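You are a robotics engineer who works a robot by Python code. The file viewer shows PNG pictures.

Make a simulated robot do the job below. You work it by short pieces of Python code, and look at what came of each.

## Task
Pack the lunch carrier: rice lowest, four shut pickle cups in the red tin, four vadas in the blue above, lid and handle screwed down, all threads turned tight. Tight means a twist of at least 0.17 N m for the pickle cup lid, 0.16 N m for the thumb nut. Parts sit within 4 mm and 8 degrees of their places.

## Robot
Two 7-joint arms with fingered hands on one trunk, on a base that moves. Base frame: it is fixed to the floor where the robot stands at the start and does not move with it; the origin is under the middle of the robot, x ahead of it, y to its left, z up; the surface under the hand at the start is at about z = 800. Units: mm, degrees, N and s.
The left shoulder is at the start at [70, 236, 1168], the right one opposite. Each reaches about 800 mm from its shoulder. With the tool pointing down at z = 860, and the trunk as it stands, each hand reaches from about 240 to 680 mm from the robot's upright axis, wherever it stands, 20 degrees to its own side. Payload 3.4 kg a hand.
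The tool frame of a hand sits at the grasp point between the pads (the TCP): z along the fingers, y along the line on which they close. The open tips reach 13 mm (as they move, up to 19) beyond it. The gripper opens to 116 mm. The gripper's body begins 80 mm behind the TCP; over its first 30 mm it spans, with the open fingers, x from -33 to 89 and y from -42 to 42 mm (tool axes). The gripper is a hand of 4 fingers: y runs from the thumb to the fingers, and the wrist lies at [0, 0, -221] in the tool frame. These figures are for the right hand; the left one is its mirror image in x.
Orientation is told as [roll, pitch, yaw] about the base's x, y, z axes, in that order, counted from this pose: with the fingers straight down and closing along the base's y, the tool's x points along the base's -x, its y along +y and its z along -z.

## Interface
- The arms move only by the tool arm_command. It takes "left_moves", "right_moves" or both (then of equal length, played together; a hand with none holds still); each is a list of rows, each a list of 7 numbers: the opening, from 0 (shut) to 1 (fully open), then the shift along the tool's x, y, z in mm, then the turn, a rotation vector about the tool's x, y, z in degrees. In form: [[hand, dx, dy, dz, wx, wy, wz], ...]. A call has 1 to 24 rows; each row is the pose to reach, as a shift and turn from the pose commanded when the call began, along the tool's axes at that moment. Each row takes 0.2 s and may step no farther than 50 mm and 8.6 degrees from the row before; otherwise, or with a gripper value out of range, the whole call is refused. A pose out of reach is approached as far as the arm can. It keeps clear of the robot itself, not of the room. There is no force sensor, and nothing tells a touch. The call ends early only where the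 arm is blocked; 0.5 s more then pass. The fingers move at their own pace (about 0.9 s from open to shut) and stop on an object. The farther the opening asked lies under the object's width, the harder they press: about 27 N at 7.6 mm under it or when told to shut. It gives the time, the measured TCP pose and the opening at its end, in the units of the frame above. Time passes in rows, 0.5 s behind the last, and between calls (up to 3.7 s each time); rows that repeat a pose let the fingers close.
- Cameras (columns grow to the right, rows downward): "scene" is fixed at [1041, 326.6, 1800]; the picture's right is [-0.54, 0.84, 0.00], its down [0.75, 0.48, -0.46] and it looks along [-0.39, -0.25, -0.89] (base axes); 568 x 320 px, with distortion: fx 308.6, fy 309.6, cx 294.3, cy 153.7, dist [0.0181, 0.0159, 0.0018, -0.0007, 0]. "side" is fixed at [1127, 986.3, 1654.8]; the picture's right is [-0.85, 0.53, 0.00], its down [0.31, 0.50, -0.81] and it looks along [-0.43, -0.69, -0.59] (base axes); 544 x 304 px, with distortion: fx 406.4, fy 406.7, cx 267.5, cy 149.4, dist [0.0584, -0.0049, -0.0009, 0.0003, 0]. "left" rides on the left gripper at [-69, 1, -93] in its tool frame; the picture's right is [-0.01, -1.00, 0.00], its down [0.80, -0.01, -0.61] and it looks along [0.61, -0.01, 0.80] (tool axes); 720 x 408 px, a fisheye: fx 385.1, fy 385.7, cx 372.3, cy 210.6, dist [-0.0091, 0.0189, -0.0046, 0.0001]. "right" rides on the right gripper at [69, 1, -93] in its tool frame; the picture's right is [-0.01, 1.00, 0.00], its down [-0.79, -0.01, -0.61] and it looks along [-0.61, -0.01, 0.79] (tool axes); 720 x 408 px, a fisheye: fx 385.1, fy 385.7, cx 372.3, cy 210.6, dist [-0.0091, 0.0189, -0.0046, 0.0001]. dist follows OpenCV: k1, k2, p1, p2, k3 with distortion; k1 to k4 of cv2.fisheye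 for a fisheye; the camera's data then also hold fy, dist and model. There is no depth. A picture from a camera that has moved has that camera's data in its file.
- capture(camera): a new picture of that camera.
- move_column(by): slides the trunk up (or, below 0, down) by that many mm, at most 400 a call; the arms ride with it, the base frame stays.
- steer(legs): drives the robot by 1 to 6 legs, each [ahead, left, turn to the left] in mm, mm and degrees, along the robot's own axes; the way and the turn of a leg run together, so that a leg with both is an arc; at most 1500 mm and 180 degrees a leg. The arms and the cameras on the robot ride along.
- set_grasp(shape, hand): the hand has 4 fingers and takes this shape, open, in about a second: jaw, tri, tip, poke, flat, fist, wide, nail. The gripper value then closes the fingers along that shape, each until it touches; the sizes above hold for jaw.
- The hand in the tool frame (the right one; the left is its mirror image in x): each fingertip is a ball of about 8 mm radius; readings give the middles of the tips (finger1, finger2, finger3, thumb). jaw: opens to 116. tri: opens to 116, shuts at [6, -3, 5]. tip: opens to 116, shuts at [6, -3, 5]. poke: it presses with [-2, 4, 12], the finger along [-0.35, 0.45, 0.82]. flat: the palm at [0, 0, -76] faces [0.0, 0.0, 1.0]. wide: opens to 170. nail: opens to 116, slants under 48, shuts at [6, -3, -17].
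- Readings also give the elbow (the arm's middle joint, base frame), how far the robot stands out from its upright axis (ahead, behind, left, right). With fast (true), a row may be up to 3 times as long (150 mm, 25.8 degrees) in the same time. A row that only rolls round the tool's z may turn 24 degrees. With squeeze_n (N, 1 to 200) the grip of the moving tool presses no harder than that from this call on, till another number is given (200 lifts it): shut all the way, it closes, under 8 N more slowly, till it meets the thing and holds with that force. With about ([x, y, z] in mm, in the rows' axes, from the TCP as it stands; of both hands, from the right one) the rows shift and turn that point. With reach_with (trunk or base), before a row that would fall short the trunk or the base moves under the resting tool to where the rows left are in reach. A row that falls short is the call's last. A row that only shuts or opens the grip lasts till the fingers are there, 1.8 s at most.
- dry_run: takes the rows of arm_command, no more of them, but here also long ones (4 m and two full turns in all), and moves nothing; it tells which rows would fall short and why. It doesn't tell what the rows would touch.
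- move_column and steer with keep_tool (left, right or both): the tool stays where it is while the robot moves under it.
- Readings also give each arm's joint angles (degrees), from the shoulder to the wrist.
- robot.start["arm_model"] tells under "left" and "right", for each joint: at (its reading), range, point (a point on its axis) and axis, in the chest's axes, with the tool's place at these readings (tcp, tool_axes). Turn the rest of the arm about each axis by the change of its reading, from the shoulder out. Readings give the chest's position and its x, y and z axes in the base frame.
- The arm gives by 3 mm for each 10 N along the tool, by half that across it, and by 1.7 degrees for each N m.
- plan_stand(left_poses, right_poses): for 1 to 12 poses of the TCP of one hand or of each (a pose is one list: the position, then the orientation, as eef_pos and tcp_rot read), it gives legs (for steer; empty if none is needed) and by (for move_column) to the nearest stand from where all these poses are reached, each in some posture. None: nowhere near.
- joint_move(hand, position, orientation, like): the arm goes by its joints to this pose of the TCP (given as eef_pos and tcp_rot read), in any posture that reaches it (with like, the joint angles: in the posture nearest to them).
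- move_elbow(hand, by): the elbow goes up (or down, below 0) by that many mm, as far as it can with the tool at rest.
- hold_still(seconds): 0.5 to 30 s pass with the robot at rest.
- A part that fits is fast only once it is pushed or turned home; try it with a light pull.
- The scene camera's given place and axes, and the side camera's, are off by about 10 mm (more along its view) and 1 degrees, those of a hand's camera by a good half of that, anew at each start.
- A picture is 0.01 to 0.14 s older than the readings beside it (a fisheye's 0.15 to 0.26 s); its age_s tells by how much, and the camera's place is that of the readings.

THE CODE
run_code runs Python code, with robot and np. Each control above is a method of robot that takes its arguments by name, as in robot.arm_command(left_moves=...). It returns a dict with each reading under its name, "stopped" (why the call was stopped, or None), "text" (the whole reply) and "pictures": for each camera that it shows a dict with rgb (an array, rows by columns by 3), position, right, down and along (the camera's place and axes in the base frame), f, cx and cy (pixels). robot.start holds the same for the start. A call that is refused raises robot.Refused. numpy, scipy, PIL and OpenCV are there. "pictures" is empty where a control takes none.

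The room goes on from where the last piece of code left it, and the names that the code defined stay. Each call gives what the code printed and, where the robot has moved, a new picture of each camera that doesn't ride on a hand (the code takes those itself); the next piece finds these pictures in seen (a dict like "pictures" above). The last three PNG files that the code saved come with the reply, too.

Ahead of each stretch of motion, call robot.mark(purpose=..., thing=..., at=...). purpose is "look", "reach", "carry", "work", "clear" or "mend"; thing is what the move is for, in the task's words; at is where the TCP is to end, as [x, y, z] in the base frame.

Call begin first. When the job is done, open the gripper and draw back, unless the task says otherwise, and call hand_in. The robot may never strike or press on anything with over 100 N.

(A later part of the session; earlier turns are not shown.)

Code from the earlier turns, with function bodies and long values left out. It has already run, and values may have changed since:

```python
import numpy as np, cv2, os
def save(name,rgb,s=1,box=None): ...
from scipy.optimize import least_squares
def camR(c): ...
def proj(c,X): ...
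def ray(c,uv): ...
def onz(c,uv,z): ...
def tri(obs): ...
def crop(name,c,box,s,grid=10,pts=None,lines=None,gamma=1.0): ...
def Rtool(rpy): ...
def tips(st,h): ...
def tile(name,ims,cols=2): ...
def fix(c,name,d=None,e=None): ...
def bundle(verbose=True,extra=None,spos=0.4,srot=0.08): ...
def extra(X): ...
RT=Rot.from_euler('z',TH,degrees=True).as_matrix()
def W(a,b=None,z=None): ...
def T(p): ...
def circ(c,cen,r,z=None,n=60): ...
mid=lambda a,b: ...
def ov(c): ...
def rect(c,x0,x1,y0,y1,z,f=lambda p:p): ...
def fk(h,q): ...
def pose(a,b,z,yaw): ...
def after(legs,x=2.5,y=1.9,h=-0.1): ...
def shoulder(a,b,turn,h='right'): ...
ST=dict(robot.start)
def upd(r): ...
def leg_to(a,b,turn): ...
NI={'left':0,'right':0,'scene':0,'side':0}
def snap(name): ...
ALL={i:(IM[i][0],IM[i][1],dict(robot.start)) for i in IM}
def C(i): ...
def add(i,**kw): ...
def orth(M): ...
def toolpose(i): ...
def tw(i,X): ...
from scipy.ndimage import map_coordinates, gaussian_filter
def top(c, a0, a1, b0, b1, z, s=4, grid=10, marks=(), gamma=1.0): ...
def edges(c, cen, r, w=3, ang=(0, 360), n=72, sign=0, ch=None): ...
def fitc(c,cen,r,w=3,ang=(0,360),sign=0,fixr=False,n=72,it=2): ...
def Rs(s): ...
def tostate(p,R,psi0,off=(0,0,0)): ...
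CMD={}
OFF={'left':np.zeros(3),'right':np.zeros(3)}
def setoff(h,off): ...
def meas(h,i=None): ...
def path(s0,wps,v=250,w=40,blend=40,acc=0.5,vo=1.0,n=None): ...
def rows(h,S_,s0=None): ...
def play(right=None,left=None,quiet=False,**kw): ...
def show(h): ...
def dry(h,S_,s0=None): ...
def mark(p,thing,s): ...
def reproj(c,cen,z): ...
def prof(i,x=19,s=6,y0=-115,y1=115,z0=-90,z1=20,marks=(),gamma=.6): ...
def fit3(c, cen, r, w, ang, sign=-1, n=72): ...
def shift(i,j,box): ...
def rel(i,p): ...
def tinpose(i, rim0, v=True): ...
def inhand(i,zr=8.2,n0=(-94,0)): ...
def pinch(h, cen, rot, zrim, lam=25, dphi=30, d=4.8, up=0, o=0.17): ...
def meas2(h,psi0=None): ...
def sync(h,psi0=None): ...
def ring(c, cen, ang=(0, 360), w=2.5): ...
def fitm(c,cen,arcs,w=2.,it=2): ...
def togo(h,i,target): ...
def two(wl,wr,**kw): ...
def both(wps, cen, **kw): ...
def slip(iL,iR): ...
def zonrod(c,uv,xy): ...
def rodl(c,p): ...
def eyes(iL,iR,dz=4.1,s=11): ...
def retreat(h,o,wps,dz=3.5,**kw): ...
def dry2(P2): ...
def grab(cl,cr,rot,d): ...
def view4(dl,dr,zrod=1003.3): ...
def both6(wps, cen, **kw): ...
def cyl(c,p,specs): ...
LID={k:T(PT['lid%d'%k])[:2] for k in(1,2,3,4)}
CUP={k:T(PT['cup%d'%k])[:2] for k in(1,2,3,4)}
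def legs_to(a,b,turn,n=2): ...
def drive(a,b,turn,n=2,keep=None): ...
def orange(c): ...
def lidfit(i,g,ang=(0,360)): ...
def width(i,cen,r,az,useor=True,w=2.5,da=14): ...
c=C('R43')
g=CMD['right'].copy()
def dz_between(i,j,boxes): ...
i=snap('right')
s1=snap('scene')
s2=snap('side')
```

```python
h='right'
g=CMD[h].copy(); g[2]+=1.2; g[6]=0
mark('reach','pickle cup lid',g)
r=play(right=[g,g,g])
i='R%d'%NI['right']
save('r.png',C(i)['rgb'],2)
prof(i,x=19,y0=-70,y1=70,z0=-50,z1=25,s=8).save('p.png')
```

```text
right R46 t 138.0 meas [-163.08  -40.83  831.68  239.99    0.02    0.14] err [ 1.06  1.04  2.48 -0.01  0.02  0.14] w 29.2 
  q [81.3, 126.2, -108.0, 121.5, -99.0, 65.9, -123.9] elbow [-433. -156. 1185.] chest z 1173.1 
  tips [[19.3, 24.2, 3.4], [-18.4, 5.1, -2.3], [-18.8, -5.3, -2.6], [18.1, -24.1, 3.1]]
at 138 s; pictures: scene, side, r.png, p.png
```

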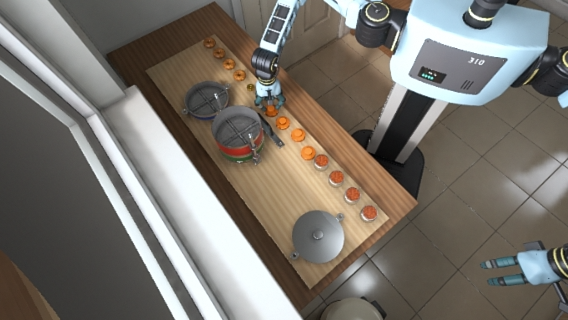

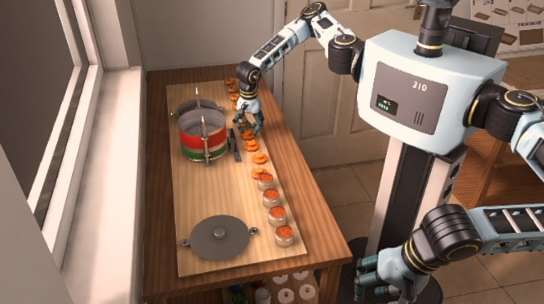

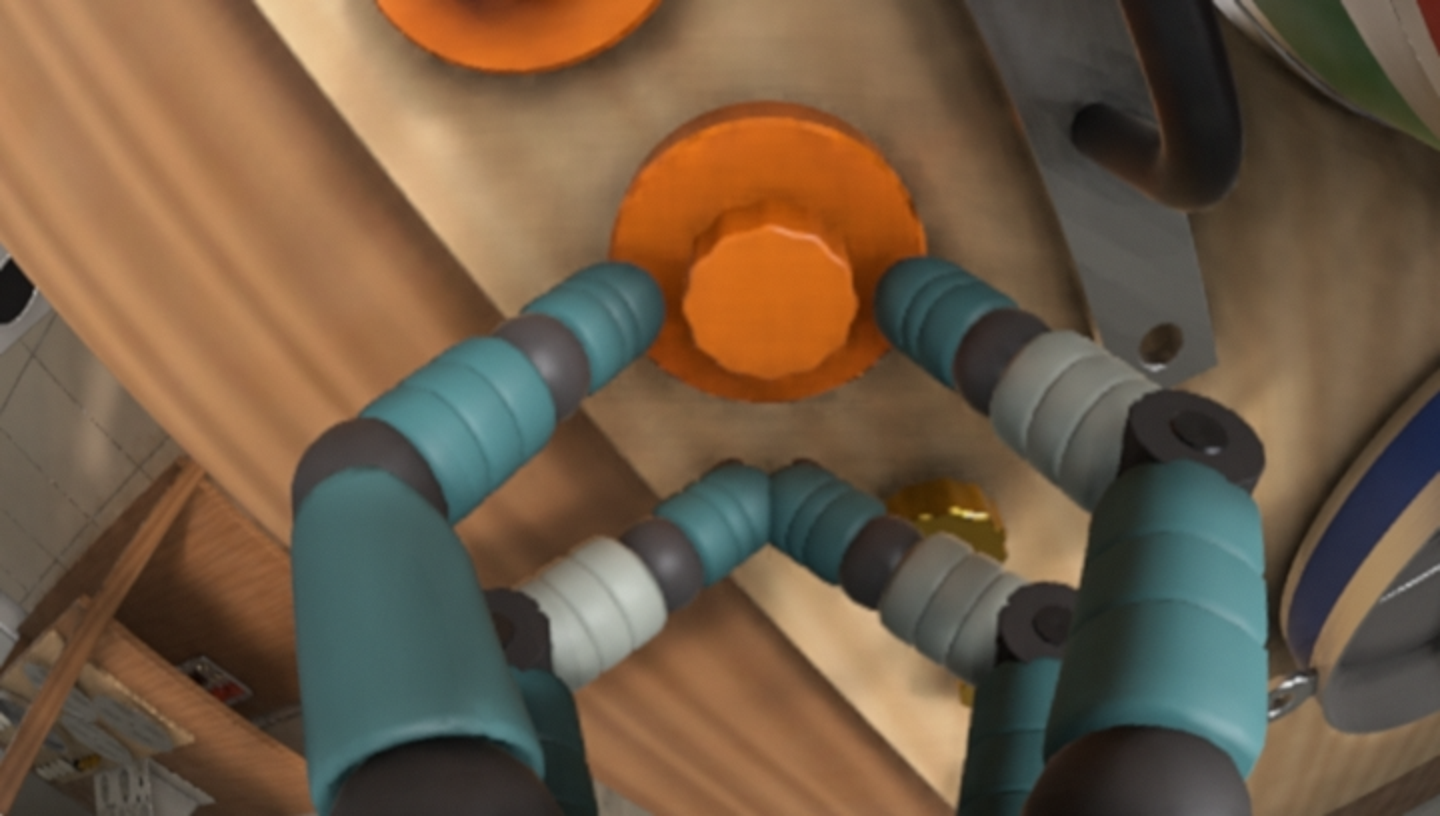

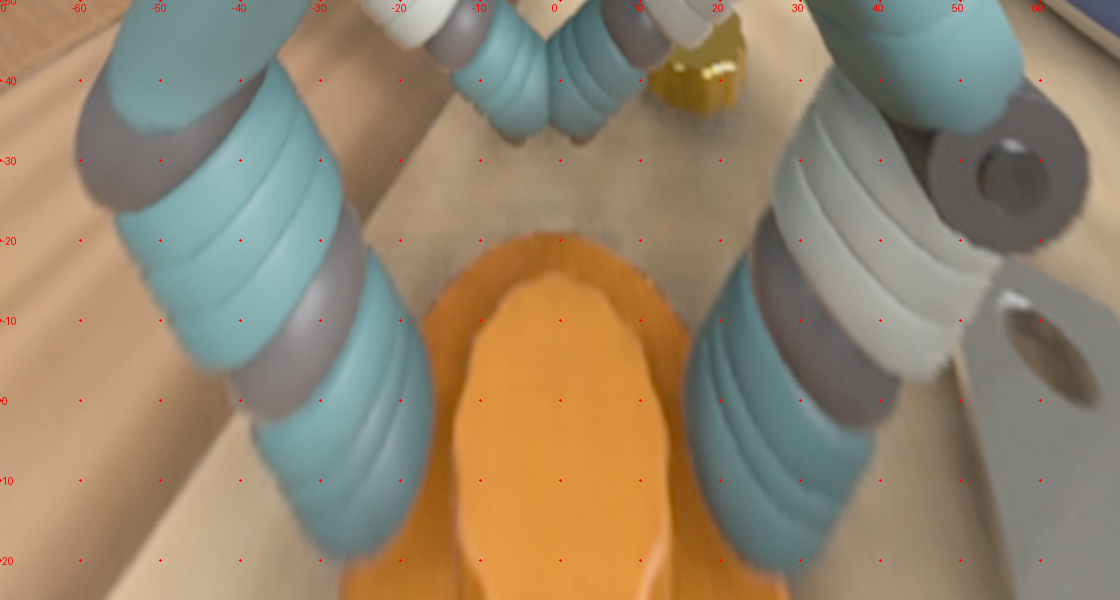

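```python
bx=[((130,10,260,90),810),((480,10,560,90),816),((540,130,620,190),816),((40,20,120,100),800),((195,0,330,40),822),((640,220,715,330),835)]
print(dz_between('R45','R46',bx)); print(dz_between('R43','R45',bx))
for i in ['R42','R43','R44','R45','R46']:
    st=ALL[i][2]; print(i,st['clock'],st['right_eef_pos'],st['right_width'],st['right_fingertips'])
    try: lidfit(i,LID[1],(200,280))
    except Exception as e: print(e)
tile('t.png',[crop(None,C(i),(270,40,500,260),3.5,gamma=.7) for i in['R43','R46']])
```

```text
(array([0.26, 0.11, 0.02]), array([1.6]))
(array([ 0.28,  0.32, -2.91]), array([1.41]))
R42 134.3 [509.7, -114.9, 899.2] 36.7 [[18.7, 25.5, 4.5], [-19.4, 27.3, 4.2], [-19.3, -27.4, 4.6], [17.3, -26.5, 5.0]]
R42 knob (array([-164.81,  -41.99,  833.5 ]), np.float64(12.79), 0.16, 72) rim (array([-164.33,  -40.43,  821.8 ]), np.float64(28.07), 0.07, 53)
R43 135.8 [510.5, -114.4, 836.8] 34.8 [[19.1, 24.8, 4.7], [-18.9, 25.7, 4.8], [-19.0, -26.0, 5.5], [18.2, -26.1, 4.9]]
R43 knob (array([-163.28,  -39.64,  833.5 ]), np.float64(12.57), 0.2, 72) rim (array([-163.04,  -39.38,  821.8 ]), np.float64(26.18), 0.1, 72)
R44 137.3 [510.9, -114.4, 836.8] 31.3 [[19.3, 24.2, 3.4], [-19.1, 15.5, 2.0], [-18.2, -15.3, 2.2], [18.1, -24.1, 3.1]]
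R44 knob (array([-164.23,  -40.31,  833.5 ]), np.float64(12.84), 0.19, 72) rim (array([-163.96,  -40.17,  821.8 ]), np.float64(26.51), 0.07, 72)
R45 137.3 [510.9, -114.4, 836.8] 31.3 [[19.3, 24.2, 3.4], [-19.1, 15.5, 2.0], [-18.2, -15.3, 2.2], [18.1, -24.1, 3.1]]
R45 knob (array([-164.23,  -40.3 ,  833.5 ]), np.float64(12.84), 0.18, 72) rim (array([-164.03,  -40.22,  821.8 ]), np.float64(26.43), 0.08, 72)
R46 138.0 [512.0, -113.2, 835.7] 29.2 [[19.3, 24.2, 3.4], [-18.4, 5.1, -2.3], [-18.8, -5.3, -2.6], [18.1, -24.1, 3.1]]
R46 knob (array([-163. ,  -40.6,  833.5]), np.float64(12.93), 0.19, 72) rim (array([-162.91,  -40.42,  821.8 ]), np.float64(26.53), 0.09, 72)
at 138 s; pictures: t.png
```

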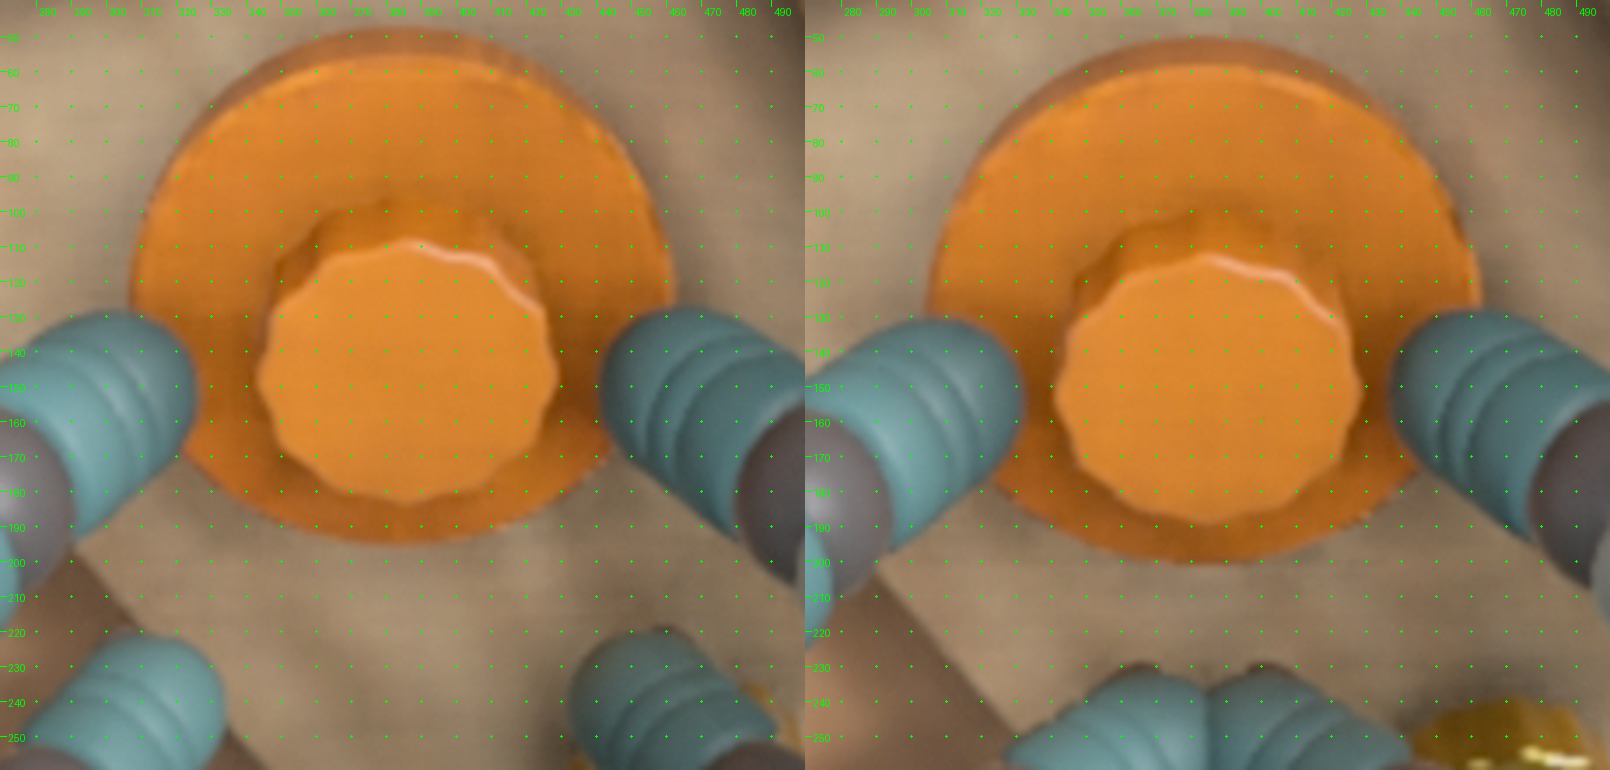

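```python
g=CMD[h].copy(); g[2]+=1.8; g[6]=0
r=play(right=[g,g,g])
i='R%d'%NI['right']
print(dz_between('R46',i,bx))
save('r.png',C(i)['rgb'],2)
```

```text
right R47 t 138.7 meas [-162.91  -41.09  831.83  240.06    0.1     0.09] err [1.23 0.78 0.83 0.06 0.1  0.09] w 29.1 
  q [81.2, 126.2, -107.9, 121.5, -98.9, 66.0, -124.0] elbow [-433. -156. 1185.] chest z 1173.2 
  tips [[19.3, 24.2, 3.4], [-18.4, 5.1, -2.3], [-18.8, -5.3, -2.6], [18.1, -24.1, 3.1]]
(array([ 0.45, -0.06,  0.21]), array([0.86]))
at 139 s; pictures: scene, side, r.png
```

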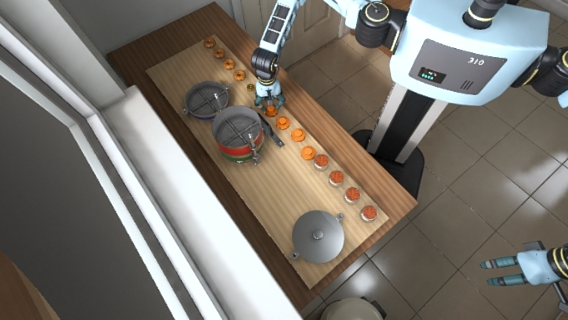

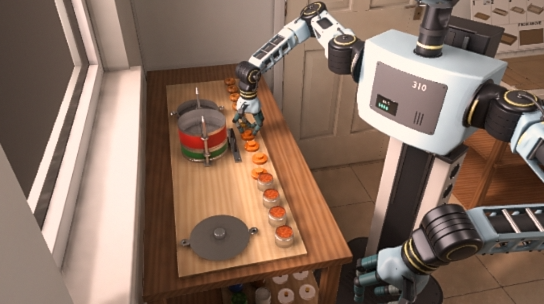

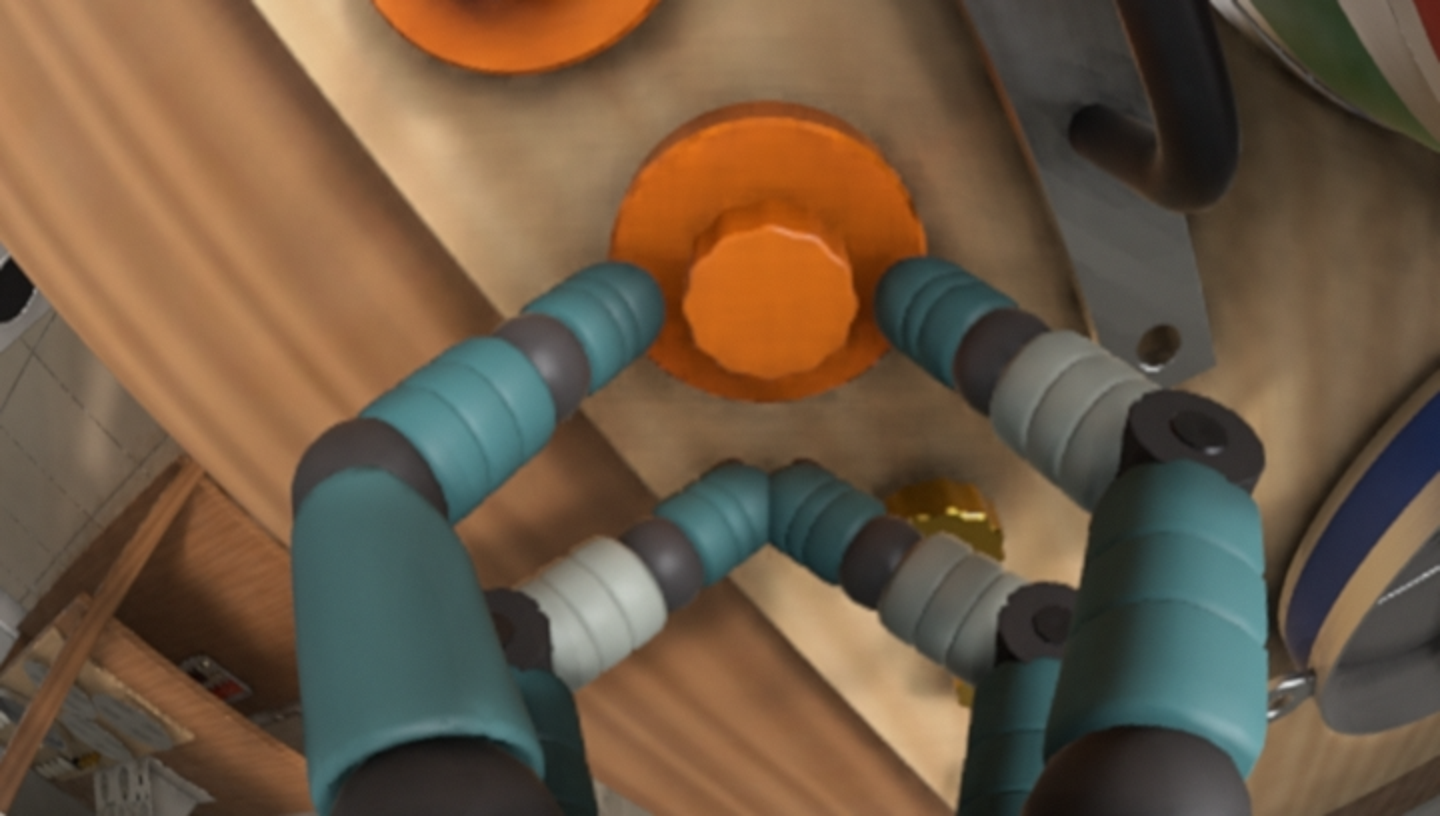

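```python
i=snap('right'); print(i,dz_between('R47',i,bx))
for k in ['R42','R43','R44','R46','R47',i]:
    c=ALL[k][1]; print(k,{a:b for a,b in c.items() if a in('age_s','position')},ALL[k][2]['right_joint angles'],ALL[k][2]['chest position'])
print(shift('R44',i,(330,95,440,200)),shift('R44',i,(540,130,620,190)))
j=snap('left')
tile('t.png',[crop(None,C(i),(320,215,450,285),6,gamma=.7),crop(None,C('R43'),(290,200,490,290),4,gamma=.7),crop(None,C(j),(230,100,500,300),3,gamma=.7),crop(None,C('R42'),(250,100,520,300),3,gamma=.7)])
print(robot.start['text'][:3000])
```

```text
R48 (array([ 0., -0., -0.]), array([0.]))
R42 {'position': array([561.7, -69.4, 993.3]), 'age_s': 0.163} [81.3, 131.8, -95.3, 126.4, -92.7, 76.8, -125.7] [212.5, 354.2, 1169.0]
R43 {'position': array([564.1, -69. , 929.9]), 'age_s': 0.186} [81.3, 126.6, -108.0, 122.2, -99.6, 66.1, -123.5] [213.0, 354.7, 1173.0]
R44 {'position': array([563.8, -69.5, 929.4]), 'age_s': 0.168} [81.4, 126.2, -108.1, 121.5, -99.0, 65.7, -123.9] [211.8, 355.8, 1172.7]
R46 {'position': array([565.5, -69.9, 930. ]), 'age_s': 0.184} [81.3, 126.2, -108.0, 121.5, -99.0, 65.9, -123.9] [212.4, 355.1, 1173.1]
R47 {'position': array([565.7, -70.2, 930.1]), 'age_s': 0.183} [81.2, 126.2, -107.9, 121.5, -98.9, 66.0, -124.0] [212.9, 355.0, 1173.2]
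R48 {'position': array([565.7, -70.2, 930.1]), 'age_s': 0.183} [81.2, 126.2, -107.9, 121.5, -98.9, 66.0, -124.0] [212.9, 355.0, 1173.2]
(array([-0.46,  0.15], dtype=float32), 0.983) (array([-1.49,  0.7 ], dtype=float32), 0.935)
clock: 0.0
left_eef_pos: [519.0, 223.4, 1125.2]
left_tcp_rot: [0.0, 0.1, 0.0]
left_width: 116.0
left_shape: jaw
left_fingertips: [[-18.9, 66.1, 5.4], [18.9, 65.3, 5.3], [19.1, -67.0, 4.8], [-19.1, -66.3, 4.7]]
left_joint angles: [99.7, 39.2, -71.6, 79.7, -86.6, 115.3, -47.5]
left_elbow: [293.2, 388.9, 1216.2]
right_eef_pos: [424.5, -182.5, 1075.5]
right_tcp_rot: [0.0, 0.0, 0.0]
right_width: 115.9
right_shape: jaw
right_fingertips: [[18.7, 66.0, 5.3], [-19.1, 65.3, 4.3], [-18.4, -66.4, 4.9], [19.0, -65.6, 4.4]]
right_joint angles: [85.7, 46.2, -61.0, 110.1, -83.7, 115.2, 154.5]
right_elbow: [277.6, -414.6, 1167.9]
trunk travel left (down, up): [-675.0, 265.0]
robot x, y, heading: [2.5, 1.9, -0.1]
stands out: [615.0, 263.0, 461.0, 489.0]
chest position: [3.0, 1.9, 1167.8]
chest axes: [[1.0, 0.0, -0.003], [0.0, 1.0, 0.0], [0.003, 0.0, 1.0]]
at 139 s; pictures: t.png
```

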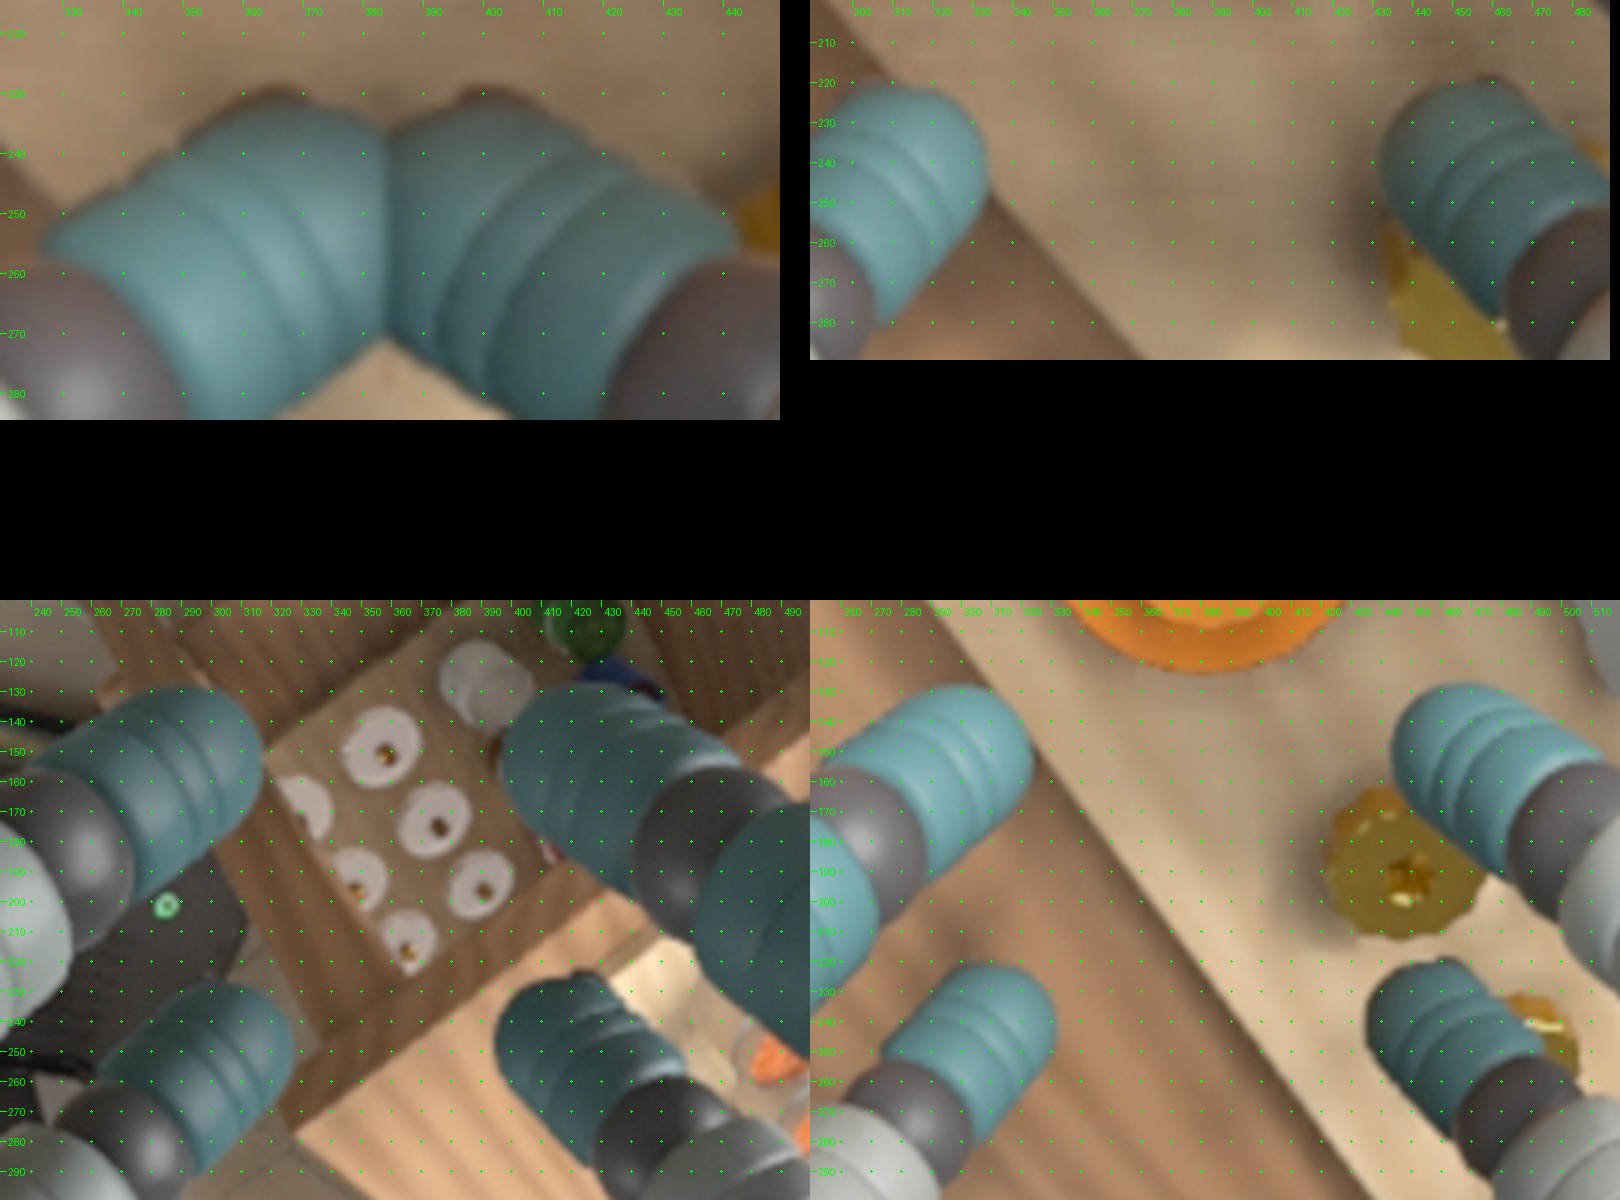

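```python
for k in ['R42','R43','R44','R46','R47']:
    st=ALL[k][2]
    try: print(k,fk('right',st['right_joint angles']))
    except Exception as e: print(e)
```

```text
R42 (array([ 200.15, -516.84, -268.07]), array([[ 0.86,  0.51,  0.01],
       [ 0.51, -0.86, -0.01],
       [ 0.  ,  0.01, -1.  ]]), array([[  66.4 , -169.2 ,    0.3 ],
       [  66.4 , -236.1 ,    0.3 ],
       [  12.3 , -297.28,    8.42],
       [ -93.26, -459.01,   21.52],
       [  -1.9 , -496.39,   -1.08],
       [ 198.52, -515.38,  -46.67],
       [ 198.92, -515.76, -101.67]]))
R43 (array([ 200.37, -516.86, -335.12]), array([[ 0.86,  0.51,  0.  ],
       [ 0.51, -0.86, -0.  ],
       [ 0.  ,  0.01, -1.  ]]), array([[  66.4 , -169.2 ,    0.3 ],
       [  66.4 , -236.1 ,    0.3 ],
       [  18.01, -301.99,    7.57],
       [ -74.57, -471.92,   12.44],
       [  10.77, -505.08,  -30.82],
       [ 199.5 , -515.85, -113.72],
       [ 199.72, -516.12, -168.72]]))
R44 (array([ 202.77, -517.92, -336.05]), array([[ 0.86,  0.5 ,  0.01],
       [ 0.5 , -0.86,  0.  ],
       [ 0.01,  0.  , -1.  ]]), array([[  66.4 , -169.2 ,    0.3 ],
       [  66.4 , -236.1 ,    0.3 ],
       [  18.45, -302.33,    7.41],
       [ -72.98, -472.89,   11.91],
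       [  12.14, -506.53,  -31.43],
       [ 200.66, -518.33, -114.65],
       [ 201.19, -518.25, -169.65]]))
R46 (array([ 201.93, -518.19, -335.81]), array([[ 0.86,  0.5 ,  0.01],
       [ 0.5 , -0.86,  0.  ],
       [ 0.01,  0.  , -1.  ]]), array([[  66.4 , -169.2 ,    0.3 ],
       [  66.4 , -236.1 ,    0.3 ],
       [  18.46, -302.33,    7.5 ],
       [ -72.94, -472.9 ,   12.19],
       [  12.17, -506.57,  -31.13],
       [ 200.67, -518.43, -114.41],
       [ 200.98, -518.39, -169.41]]))
R47 (array([ 201.49, -518.14, -335.57]), array([[ 0.86,  0.51,  0.  ],
       [ 0.51, -0.86,  0.  ],
       [ 0.  ,  0.  , -1.  ]]), array([[  66.4 , -169.2 ,    0.3 ],
       [  66.4 , -236.1 ,    0.3 ],
       [  18.47, -302.33,    7.58],
       [ -72.9 , -472.91,   12.48],
       [  12.2 , -506.61,  -30.84],
       [ 200.67, -518.52, -114.17],
       [ 200.88, -518.45, -169.17]]))
at 139 s; pictures: none, as the robot has not moved
```

```python
g=CMD[h].copy(); g[2]+=0.9; g[6]=0
r=play(right=[g,g,g])
i='R%d'%NI['right']
print(dz_between('R47',i,bx),shift('R47',i,(345,95,430,200)))
save('r.png',C(i)['rgb'],2)
```

```text
right R49 t 140.2 meas [-163.71  -39.42  831.03  240.03    0.2     0.08] err [ 0.43  2.45 -0.87  0.03  0.2   0.08] w 29.2 
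  q [81.1, 126.1, -107.8, 121.9, -99.0, 66.0, -123.5] elbow [-433. -156. 1185.] chest z 1172.8 
  tips [[19.3, 24.2, 3.4], [-18.4, 5.1, -2.3], [-18.8, -5.3, -2.6], [18.1, -24.1, 3.1]]
(array([-0.5 ,  0.89,  0.12]), array([0.79])) (array([0.71, 0.08], dtype=float32), 0.996)
at 140 s; pictures: scene, side, r.png
```

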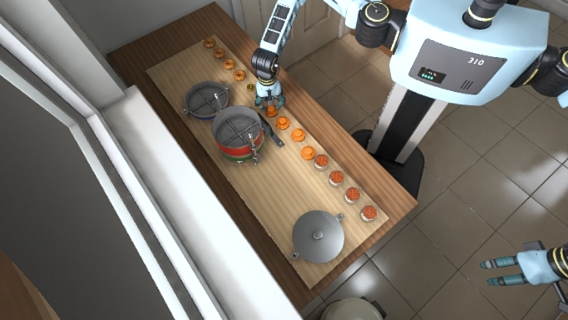

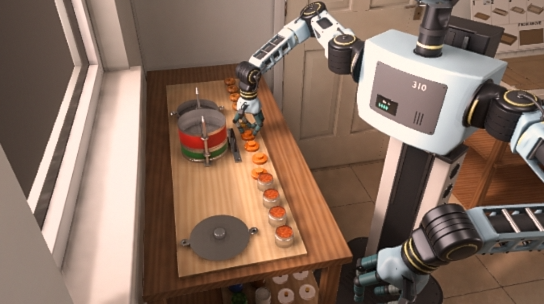

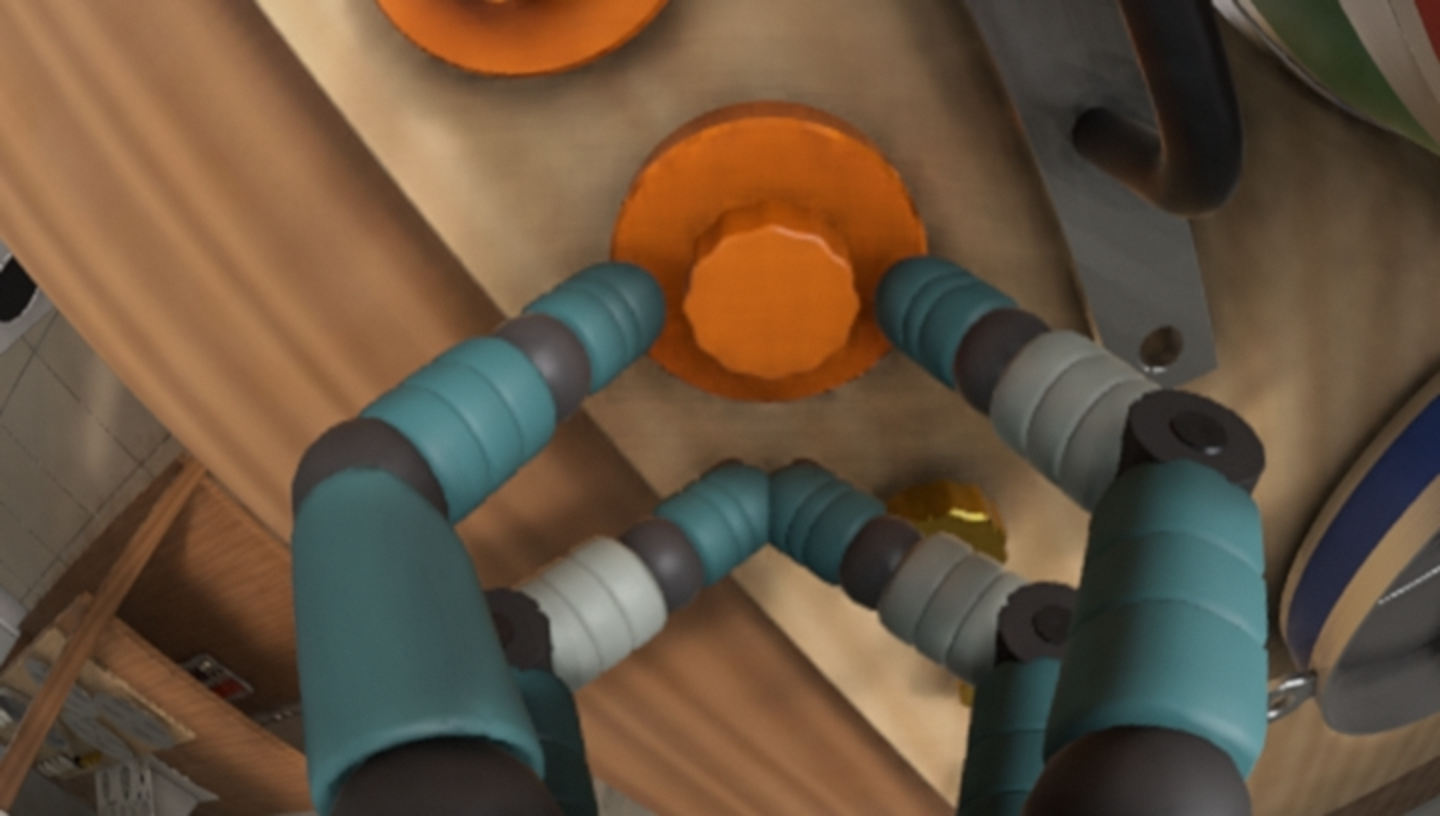

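```python
g=CMD[h].copy(); g[2]+=1.5; g[6]=0
r=play(right=[g,g,g])
i='R%d'%NI['right']
print(dz_between('R49',i,bx),shift('R49',i,(345,95,430,200)))
save('r.png',C(i)['rgb'],2)
```

```text
right R50 t 140.9 meas [-163.79  -39.93  832.39  240.03    0.14    0.01] err [ 0.35  1.95 -1.01  0.03  0.14  0.01] w 29.2 
  q [81.1, 126.2, -107.5, 121.8, -98.7, 66.3, -123.7] elbow [-433. -156. 1185.] chest z 1172.8 
  tips [[19.3, 24.2, 3.4], [-18.4, 5.1, -2.3], [-18.8, -5.3, -2.6], [18.1, -24.1, 3.1]]
(array([0.26, 0.55, 1.33]), array([4.3])) (array([-0.03,  0.01], dtype=float32), 0.998)
at 141 s; pictures: scene, side, r.png
```

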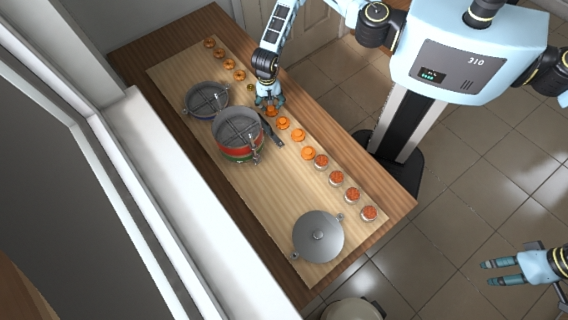

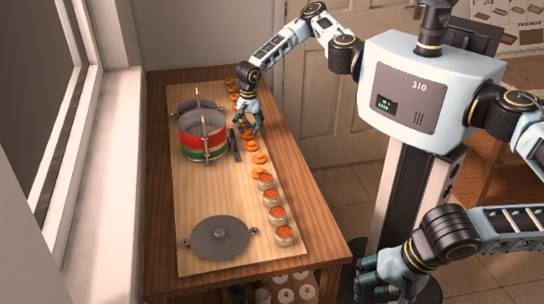

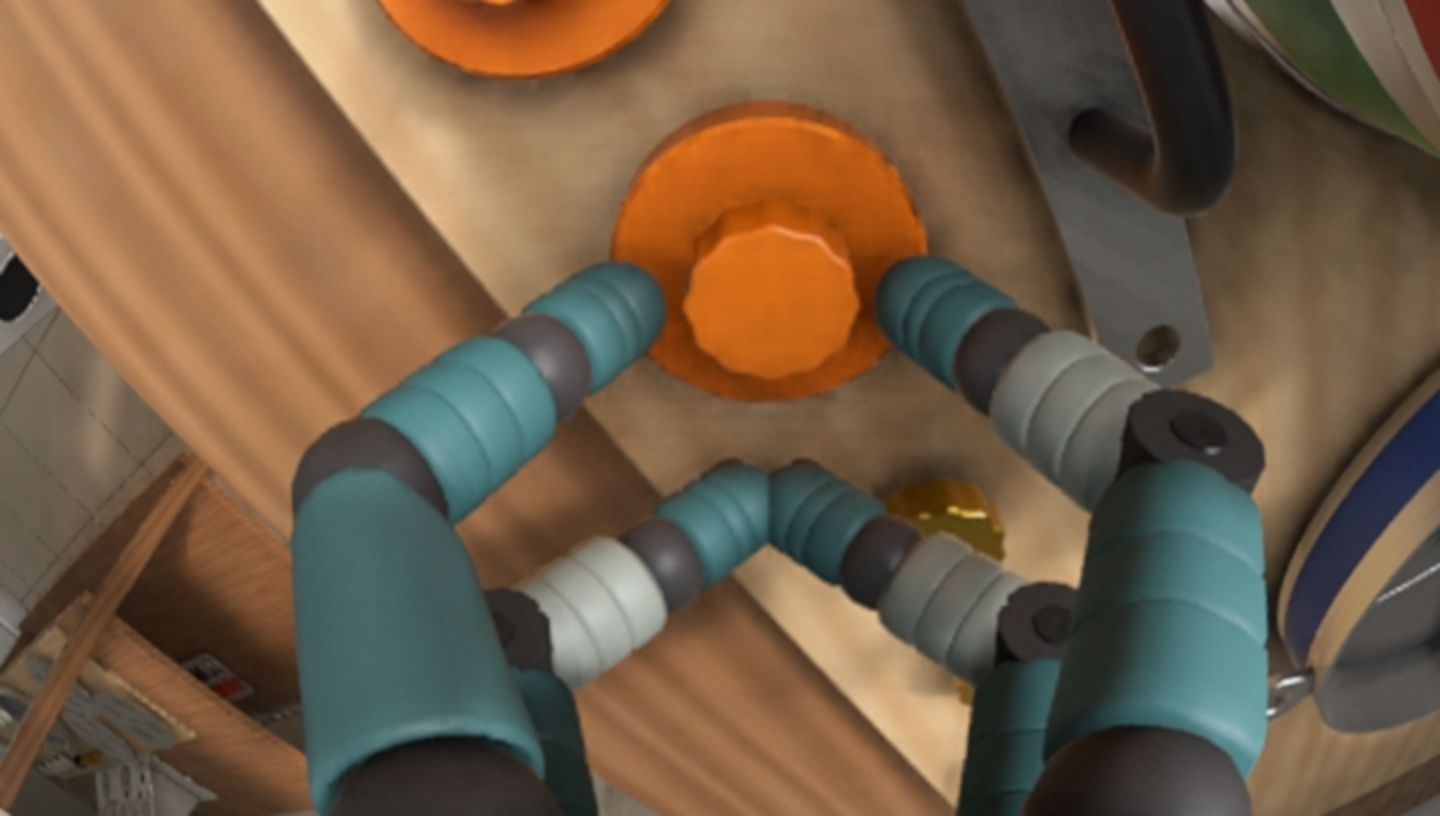

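```python
def toolcam(i):
    # camera in the tool frame
    c=dict(C(i)); p,R=toolpose(i)
    return c,p,R
def ontool(i,uv,z):
    c,p,R=toolcam(i); o=R.T@(np.array(c['position'])-p); d=ray(c,np.atleast_2d(uv))@R
    return o+d*((z-o[2])/d[:,2])[:,None]
def tedges(i,cen,r,w,ang,n=40,sign=0,useor=False,tilt=(0,0)):
    c,p,R=toolcam(i); k=orange(c) if useor else c
    t=np.radians(np.linspace(ang[0],ang[1],n)); rr=np.arange(r-w,r+w+.01,.05)
    Pn=np.stack([cen[0]+np.outer(np.cos(t),rr),cen[1]+np.outer(np.sin(t),rr),np.full((n,len(rr)),cen[2])],-1)
    uv=proj(c,p+Pn.reshape(-1,3)@R.T); img=k['rgb']/255.
    V=np.stack([map_coordinates(gaussian_filter(img[...,j],.6),[uv[:,1],uv[:,0]],order=3,mode='nearest') for j in range(3)],-1).reshape(n,len(rr),3)
    G=np.gradient(V,axis=1); g=np.linalg.norm(G,axis=2) if sign==0 else sign*G.sum(2)
    kk=g.argmax(1); uv=uv.reshape(n,-1,2)[np.arange(n),kk]; return uv[(kk>1)&(kk<len(rr)-2)]
def cfit(q,r=None):
    s=least_squares(lambda x:np.r_[np.linalg.norm(q[:,:2]-x[:2],axis=1)-x[2],0 if r is None else 50*(x[2]-r)],[*q[:,:2].mean(0),r or 15],loss='cauchy',f_scale=.3); return s.x.round(2),round(float(np.median(abs(s.fun))),2)
i='R50'
print(toolcam(i)[2].T@(np.array(C(i)['position'])-toolpose(i)[0]))
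k=tedges(i,(19,-.5,2.5),12.7,2,(0,360),120)
far=tedges(i,(19,-.5,14),26,2,(140,220),30,-1,True); side=np.vstack([tedges(i,(19,-.5,14),26,2,a,10,-1,True) for a in[(66,80),(-80,-66)]])
near=tedges(i,(19,-.5,14),26,1.5,(-50,50),30,-1); bot=tedges(i,(19,-.5,24),26,2,(-45,45),30,-1,True)
for z in(-1,1,3): print('knob',z,cfit(ontool(i,k,z)))
for z in(10,12,14,16): print('rim',z,cfit(ontool(i,np.vstack([far,side,near]),z)))
for z in(20,22,24,26): print('bot',z,cfit(ontool(i,bot,z),26), np.median(np.linalg.norm(ontool(i,bot,z)[:,:2]-[19,-.5],axis=1)))
crop('t.png',C(i),(280,35,490,215),6,pts=np.vstack([k[::3],far,side,near,bot]),gamma=.8,grid=0)
```

```text
[ 75.29  -4.26 -98.37]
knob -1 (array([21.55, -0.01, 12.37]), 0.19)
knob 1 (array([20.44,  0.07, 12.63]), 0.2)
knob 3 (array([19.34,  0.16, 12.88]), 0.2)
rim 10 (array([21.57, -0.02, 25.07]), 0.07)
rim 12 (array([20.58,  0.05, 25.53]), 0.07)
rim 14 (array([19.59,  0.13, 25.99]), 0.07)
rim 16 (array([18.59,  0.21, 26.46]), 0.07)
bot 20 (array([20.53, -0.07, 26.  ]), 0.09) 27.473328976829347
bot 22 (array([20.09, -0.02, 26.  ]), 0.06) 27.055654049933164
bot 24 (array([19.65,  0.03, 26.  ]), 0.06) 26.674999999904422
bot 26 (array([19.21,  0.09, 26.  ]), 0.04) 26.230328260617313
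at 141 s; pictures: t.png
```

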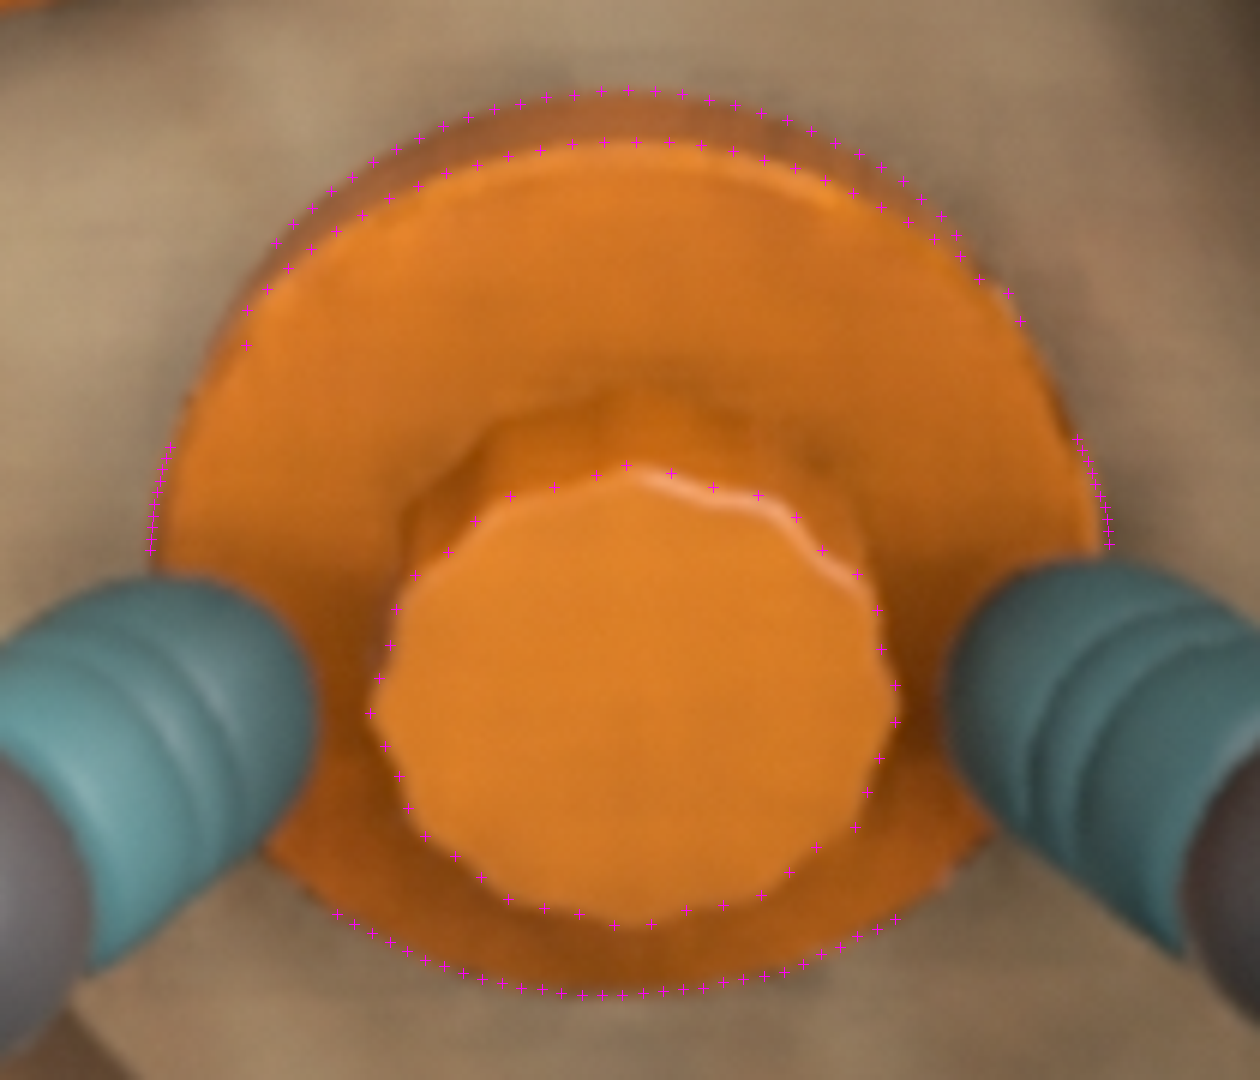

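```python
setoff('right',(19.8,.1,23)); print(CMD['right'])
def simcam(h,s,i):
    c=dict(C(i)); p,R=toolpose(i); R2=Rs(s); p2=W(np.array(s[:3]))-R2@OFF[h]; M=R2@R.T
    c['position']=p2+M@(np.array(c['position'])-p)
    for k in('right','down','along'): c[k]=M@np.array(c[k])
    return c
def cuplines(c,q): return [circ(c,W(np.array([q[0],q[1],z])),r) for r,z in[(22.7,851),(24.5,841.5),(24.5,812)]]
cu=np.array(CUP[1]); ims=[]
for s in ([cu[0],cu[1]-45,885,315,0,0,0],[cu[0]+25,cu[1]-45,880,315,0,0,0],[cu[0],cu[1],875,315,0,0,0],[cu[0]-15,cu[1]-45,875,315,0,0,0]):
    c=simcam('right',s,'R50'); ims.append(crop(None,c,(0,0,720,408),1,grid=0,lines=cuplines(c,cu)))
tile('t.png',ims)
for psi in(310,320,330):
    S_=path(CMD['right'],[[None,None,870],[cu[0],cu[1]-45,885,psi],[cu[0],cu[1],850]]); dry('right',S_)
```

```text
[-163.65  -41.23  815.4   240.      0.      0.      0.  ]
dry right every row is in reach
right fingertips at the last pose, as now bent (base frame): [[640.0, 179.0, 868.0], [637.0, 136.0, 874.0], [627.0, 133.0, 874.0], [596.0, 160.0, 868.0]]
dry right every row is in reach
right fingertips at the last pose, as now bent (base frame): [[639.0, 182.0, 868.0], [642.0, 140.0, 874.0], [634.0, 135.0, 874.0], [598.0, 157.0, 868.0]]
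dry right every row is in reach
right fingertips at the last pose, as now bent (base frame): [[636.0, 186.0, 868.0], [647.0, 145.0, 874.0], [640.0, 138.0, 874.0], [601.0, 153.0, 868.0]]
at 141 s; pictures: scene, side, t.png
```

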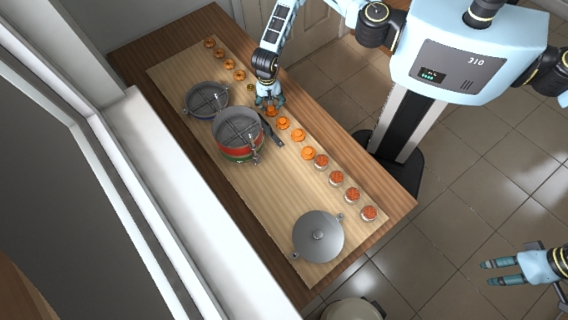

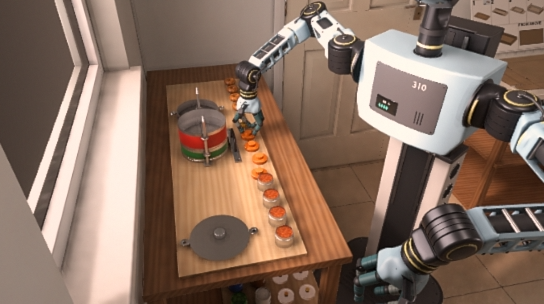

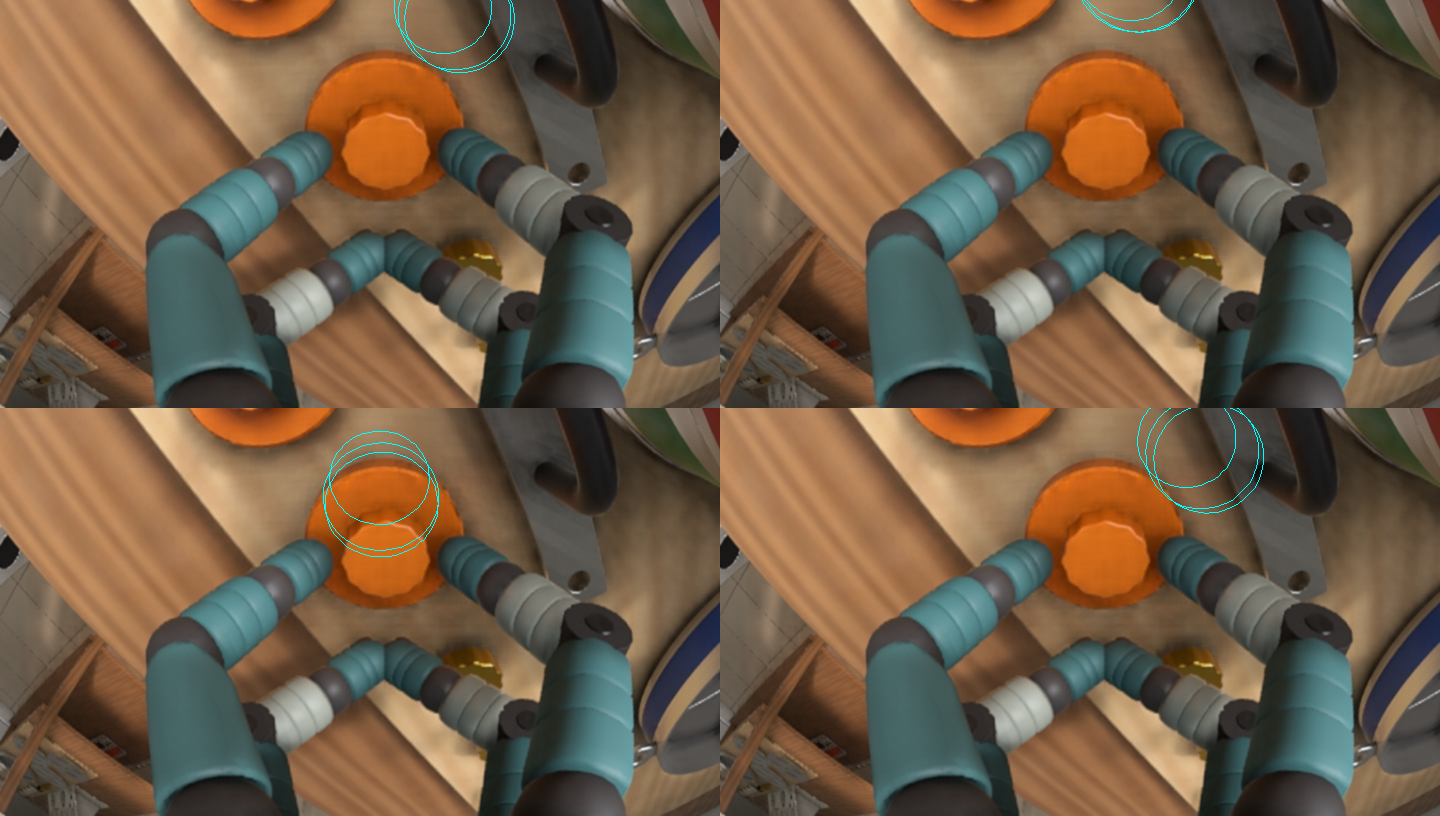

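```python
tg=[cu[0]-14,cu[1]-50,869,325,0,0,0]
S_=path(CMD['right'],[[None,None,850],[-176,30,875,262],tg],v=200,blend=25)
mark('carry','pickle cup lid',[cu[0],cu[1],845])
print(len(S_)); r=play(right=S_)
i='R%d'%NI['right']; print(shift('R50',i,(345,95,430,200)),ST["right joints allow a turn about the tool's z of"])
c=C(i); crop('t.png',c,(280,0,600,220),4,lines=cuplines(c,cu),grid=0)
```

```text
14
right R51 t 144.2 meas [-176.94  195.75  868.17  325.01   -0.03   -0.44] err [ 0.83  1.54 -0.83  0.01 -0.03 -0.44] w 29.1 
  q [78.1, 88.5, -90.0, 134.1, -99.0, 81.7, -159.1] elbow [-267. -101. 1161.] chest z 1168.9 
  tips [[19.3, 24.2, 3.4], [-18.4, 5.1, -2.3], [-18.8, -5.3, -2.6], [18.1, -24.1, 3.1]]
(array([-3.59,  0.23], dtype=float32), 0.368) [330.0, -10.0]
at 144 s; pictures: scene, side, t.png
```

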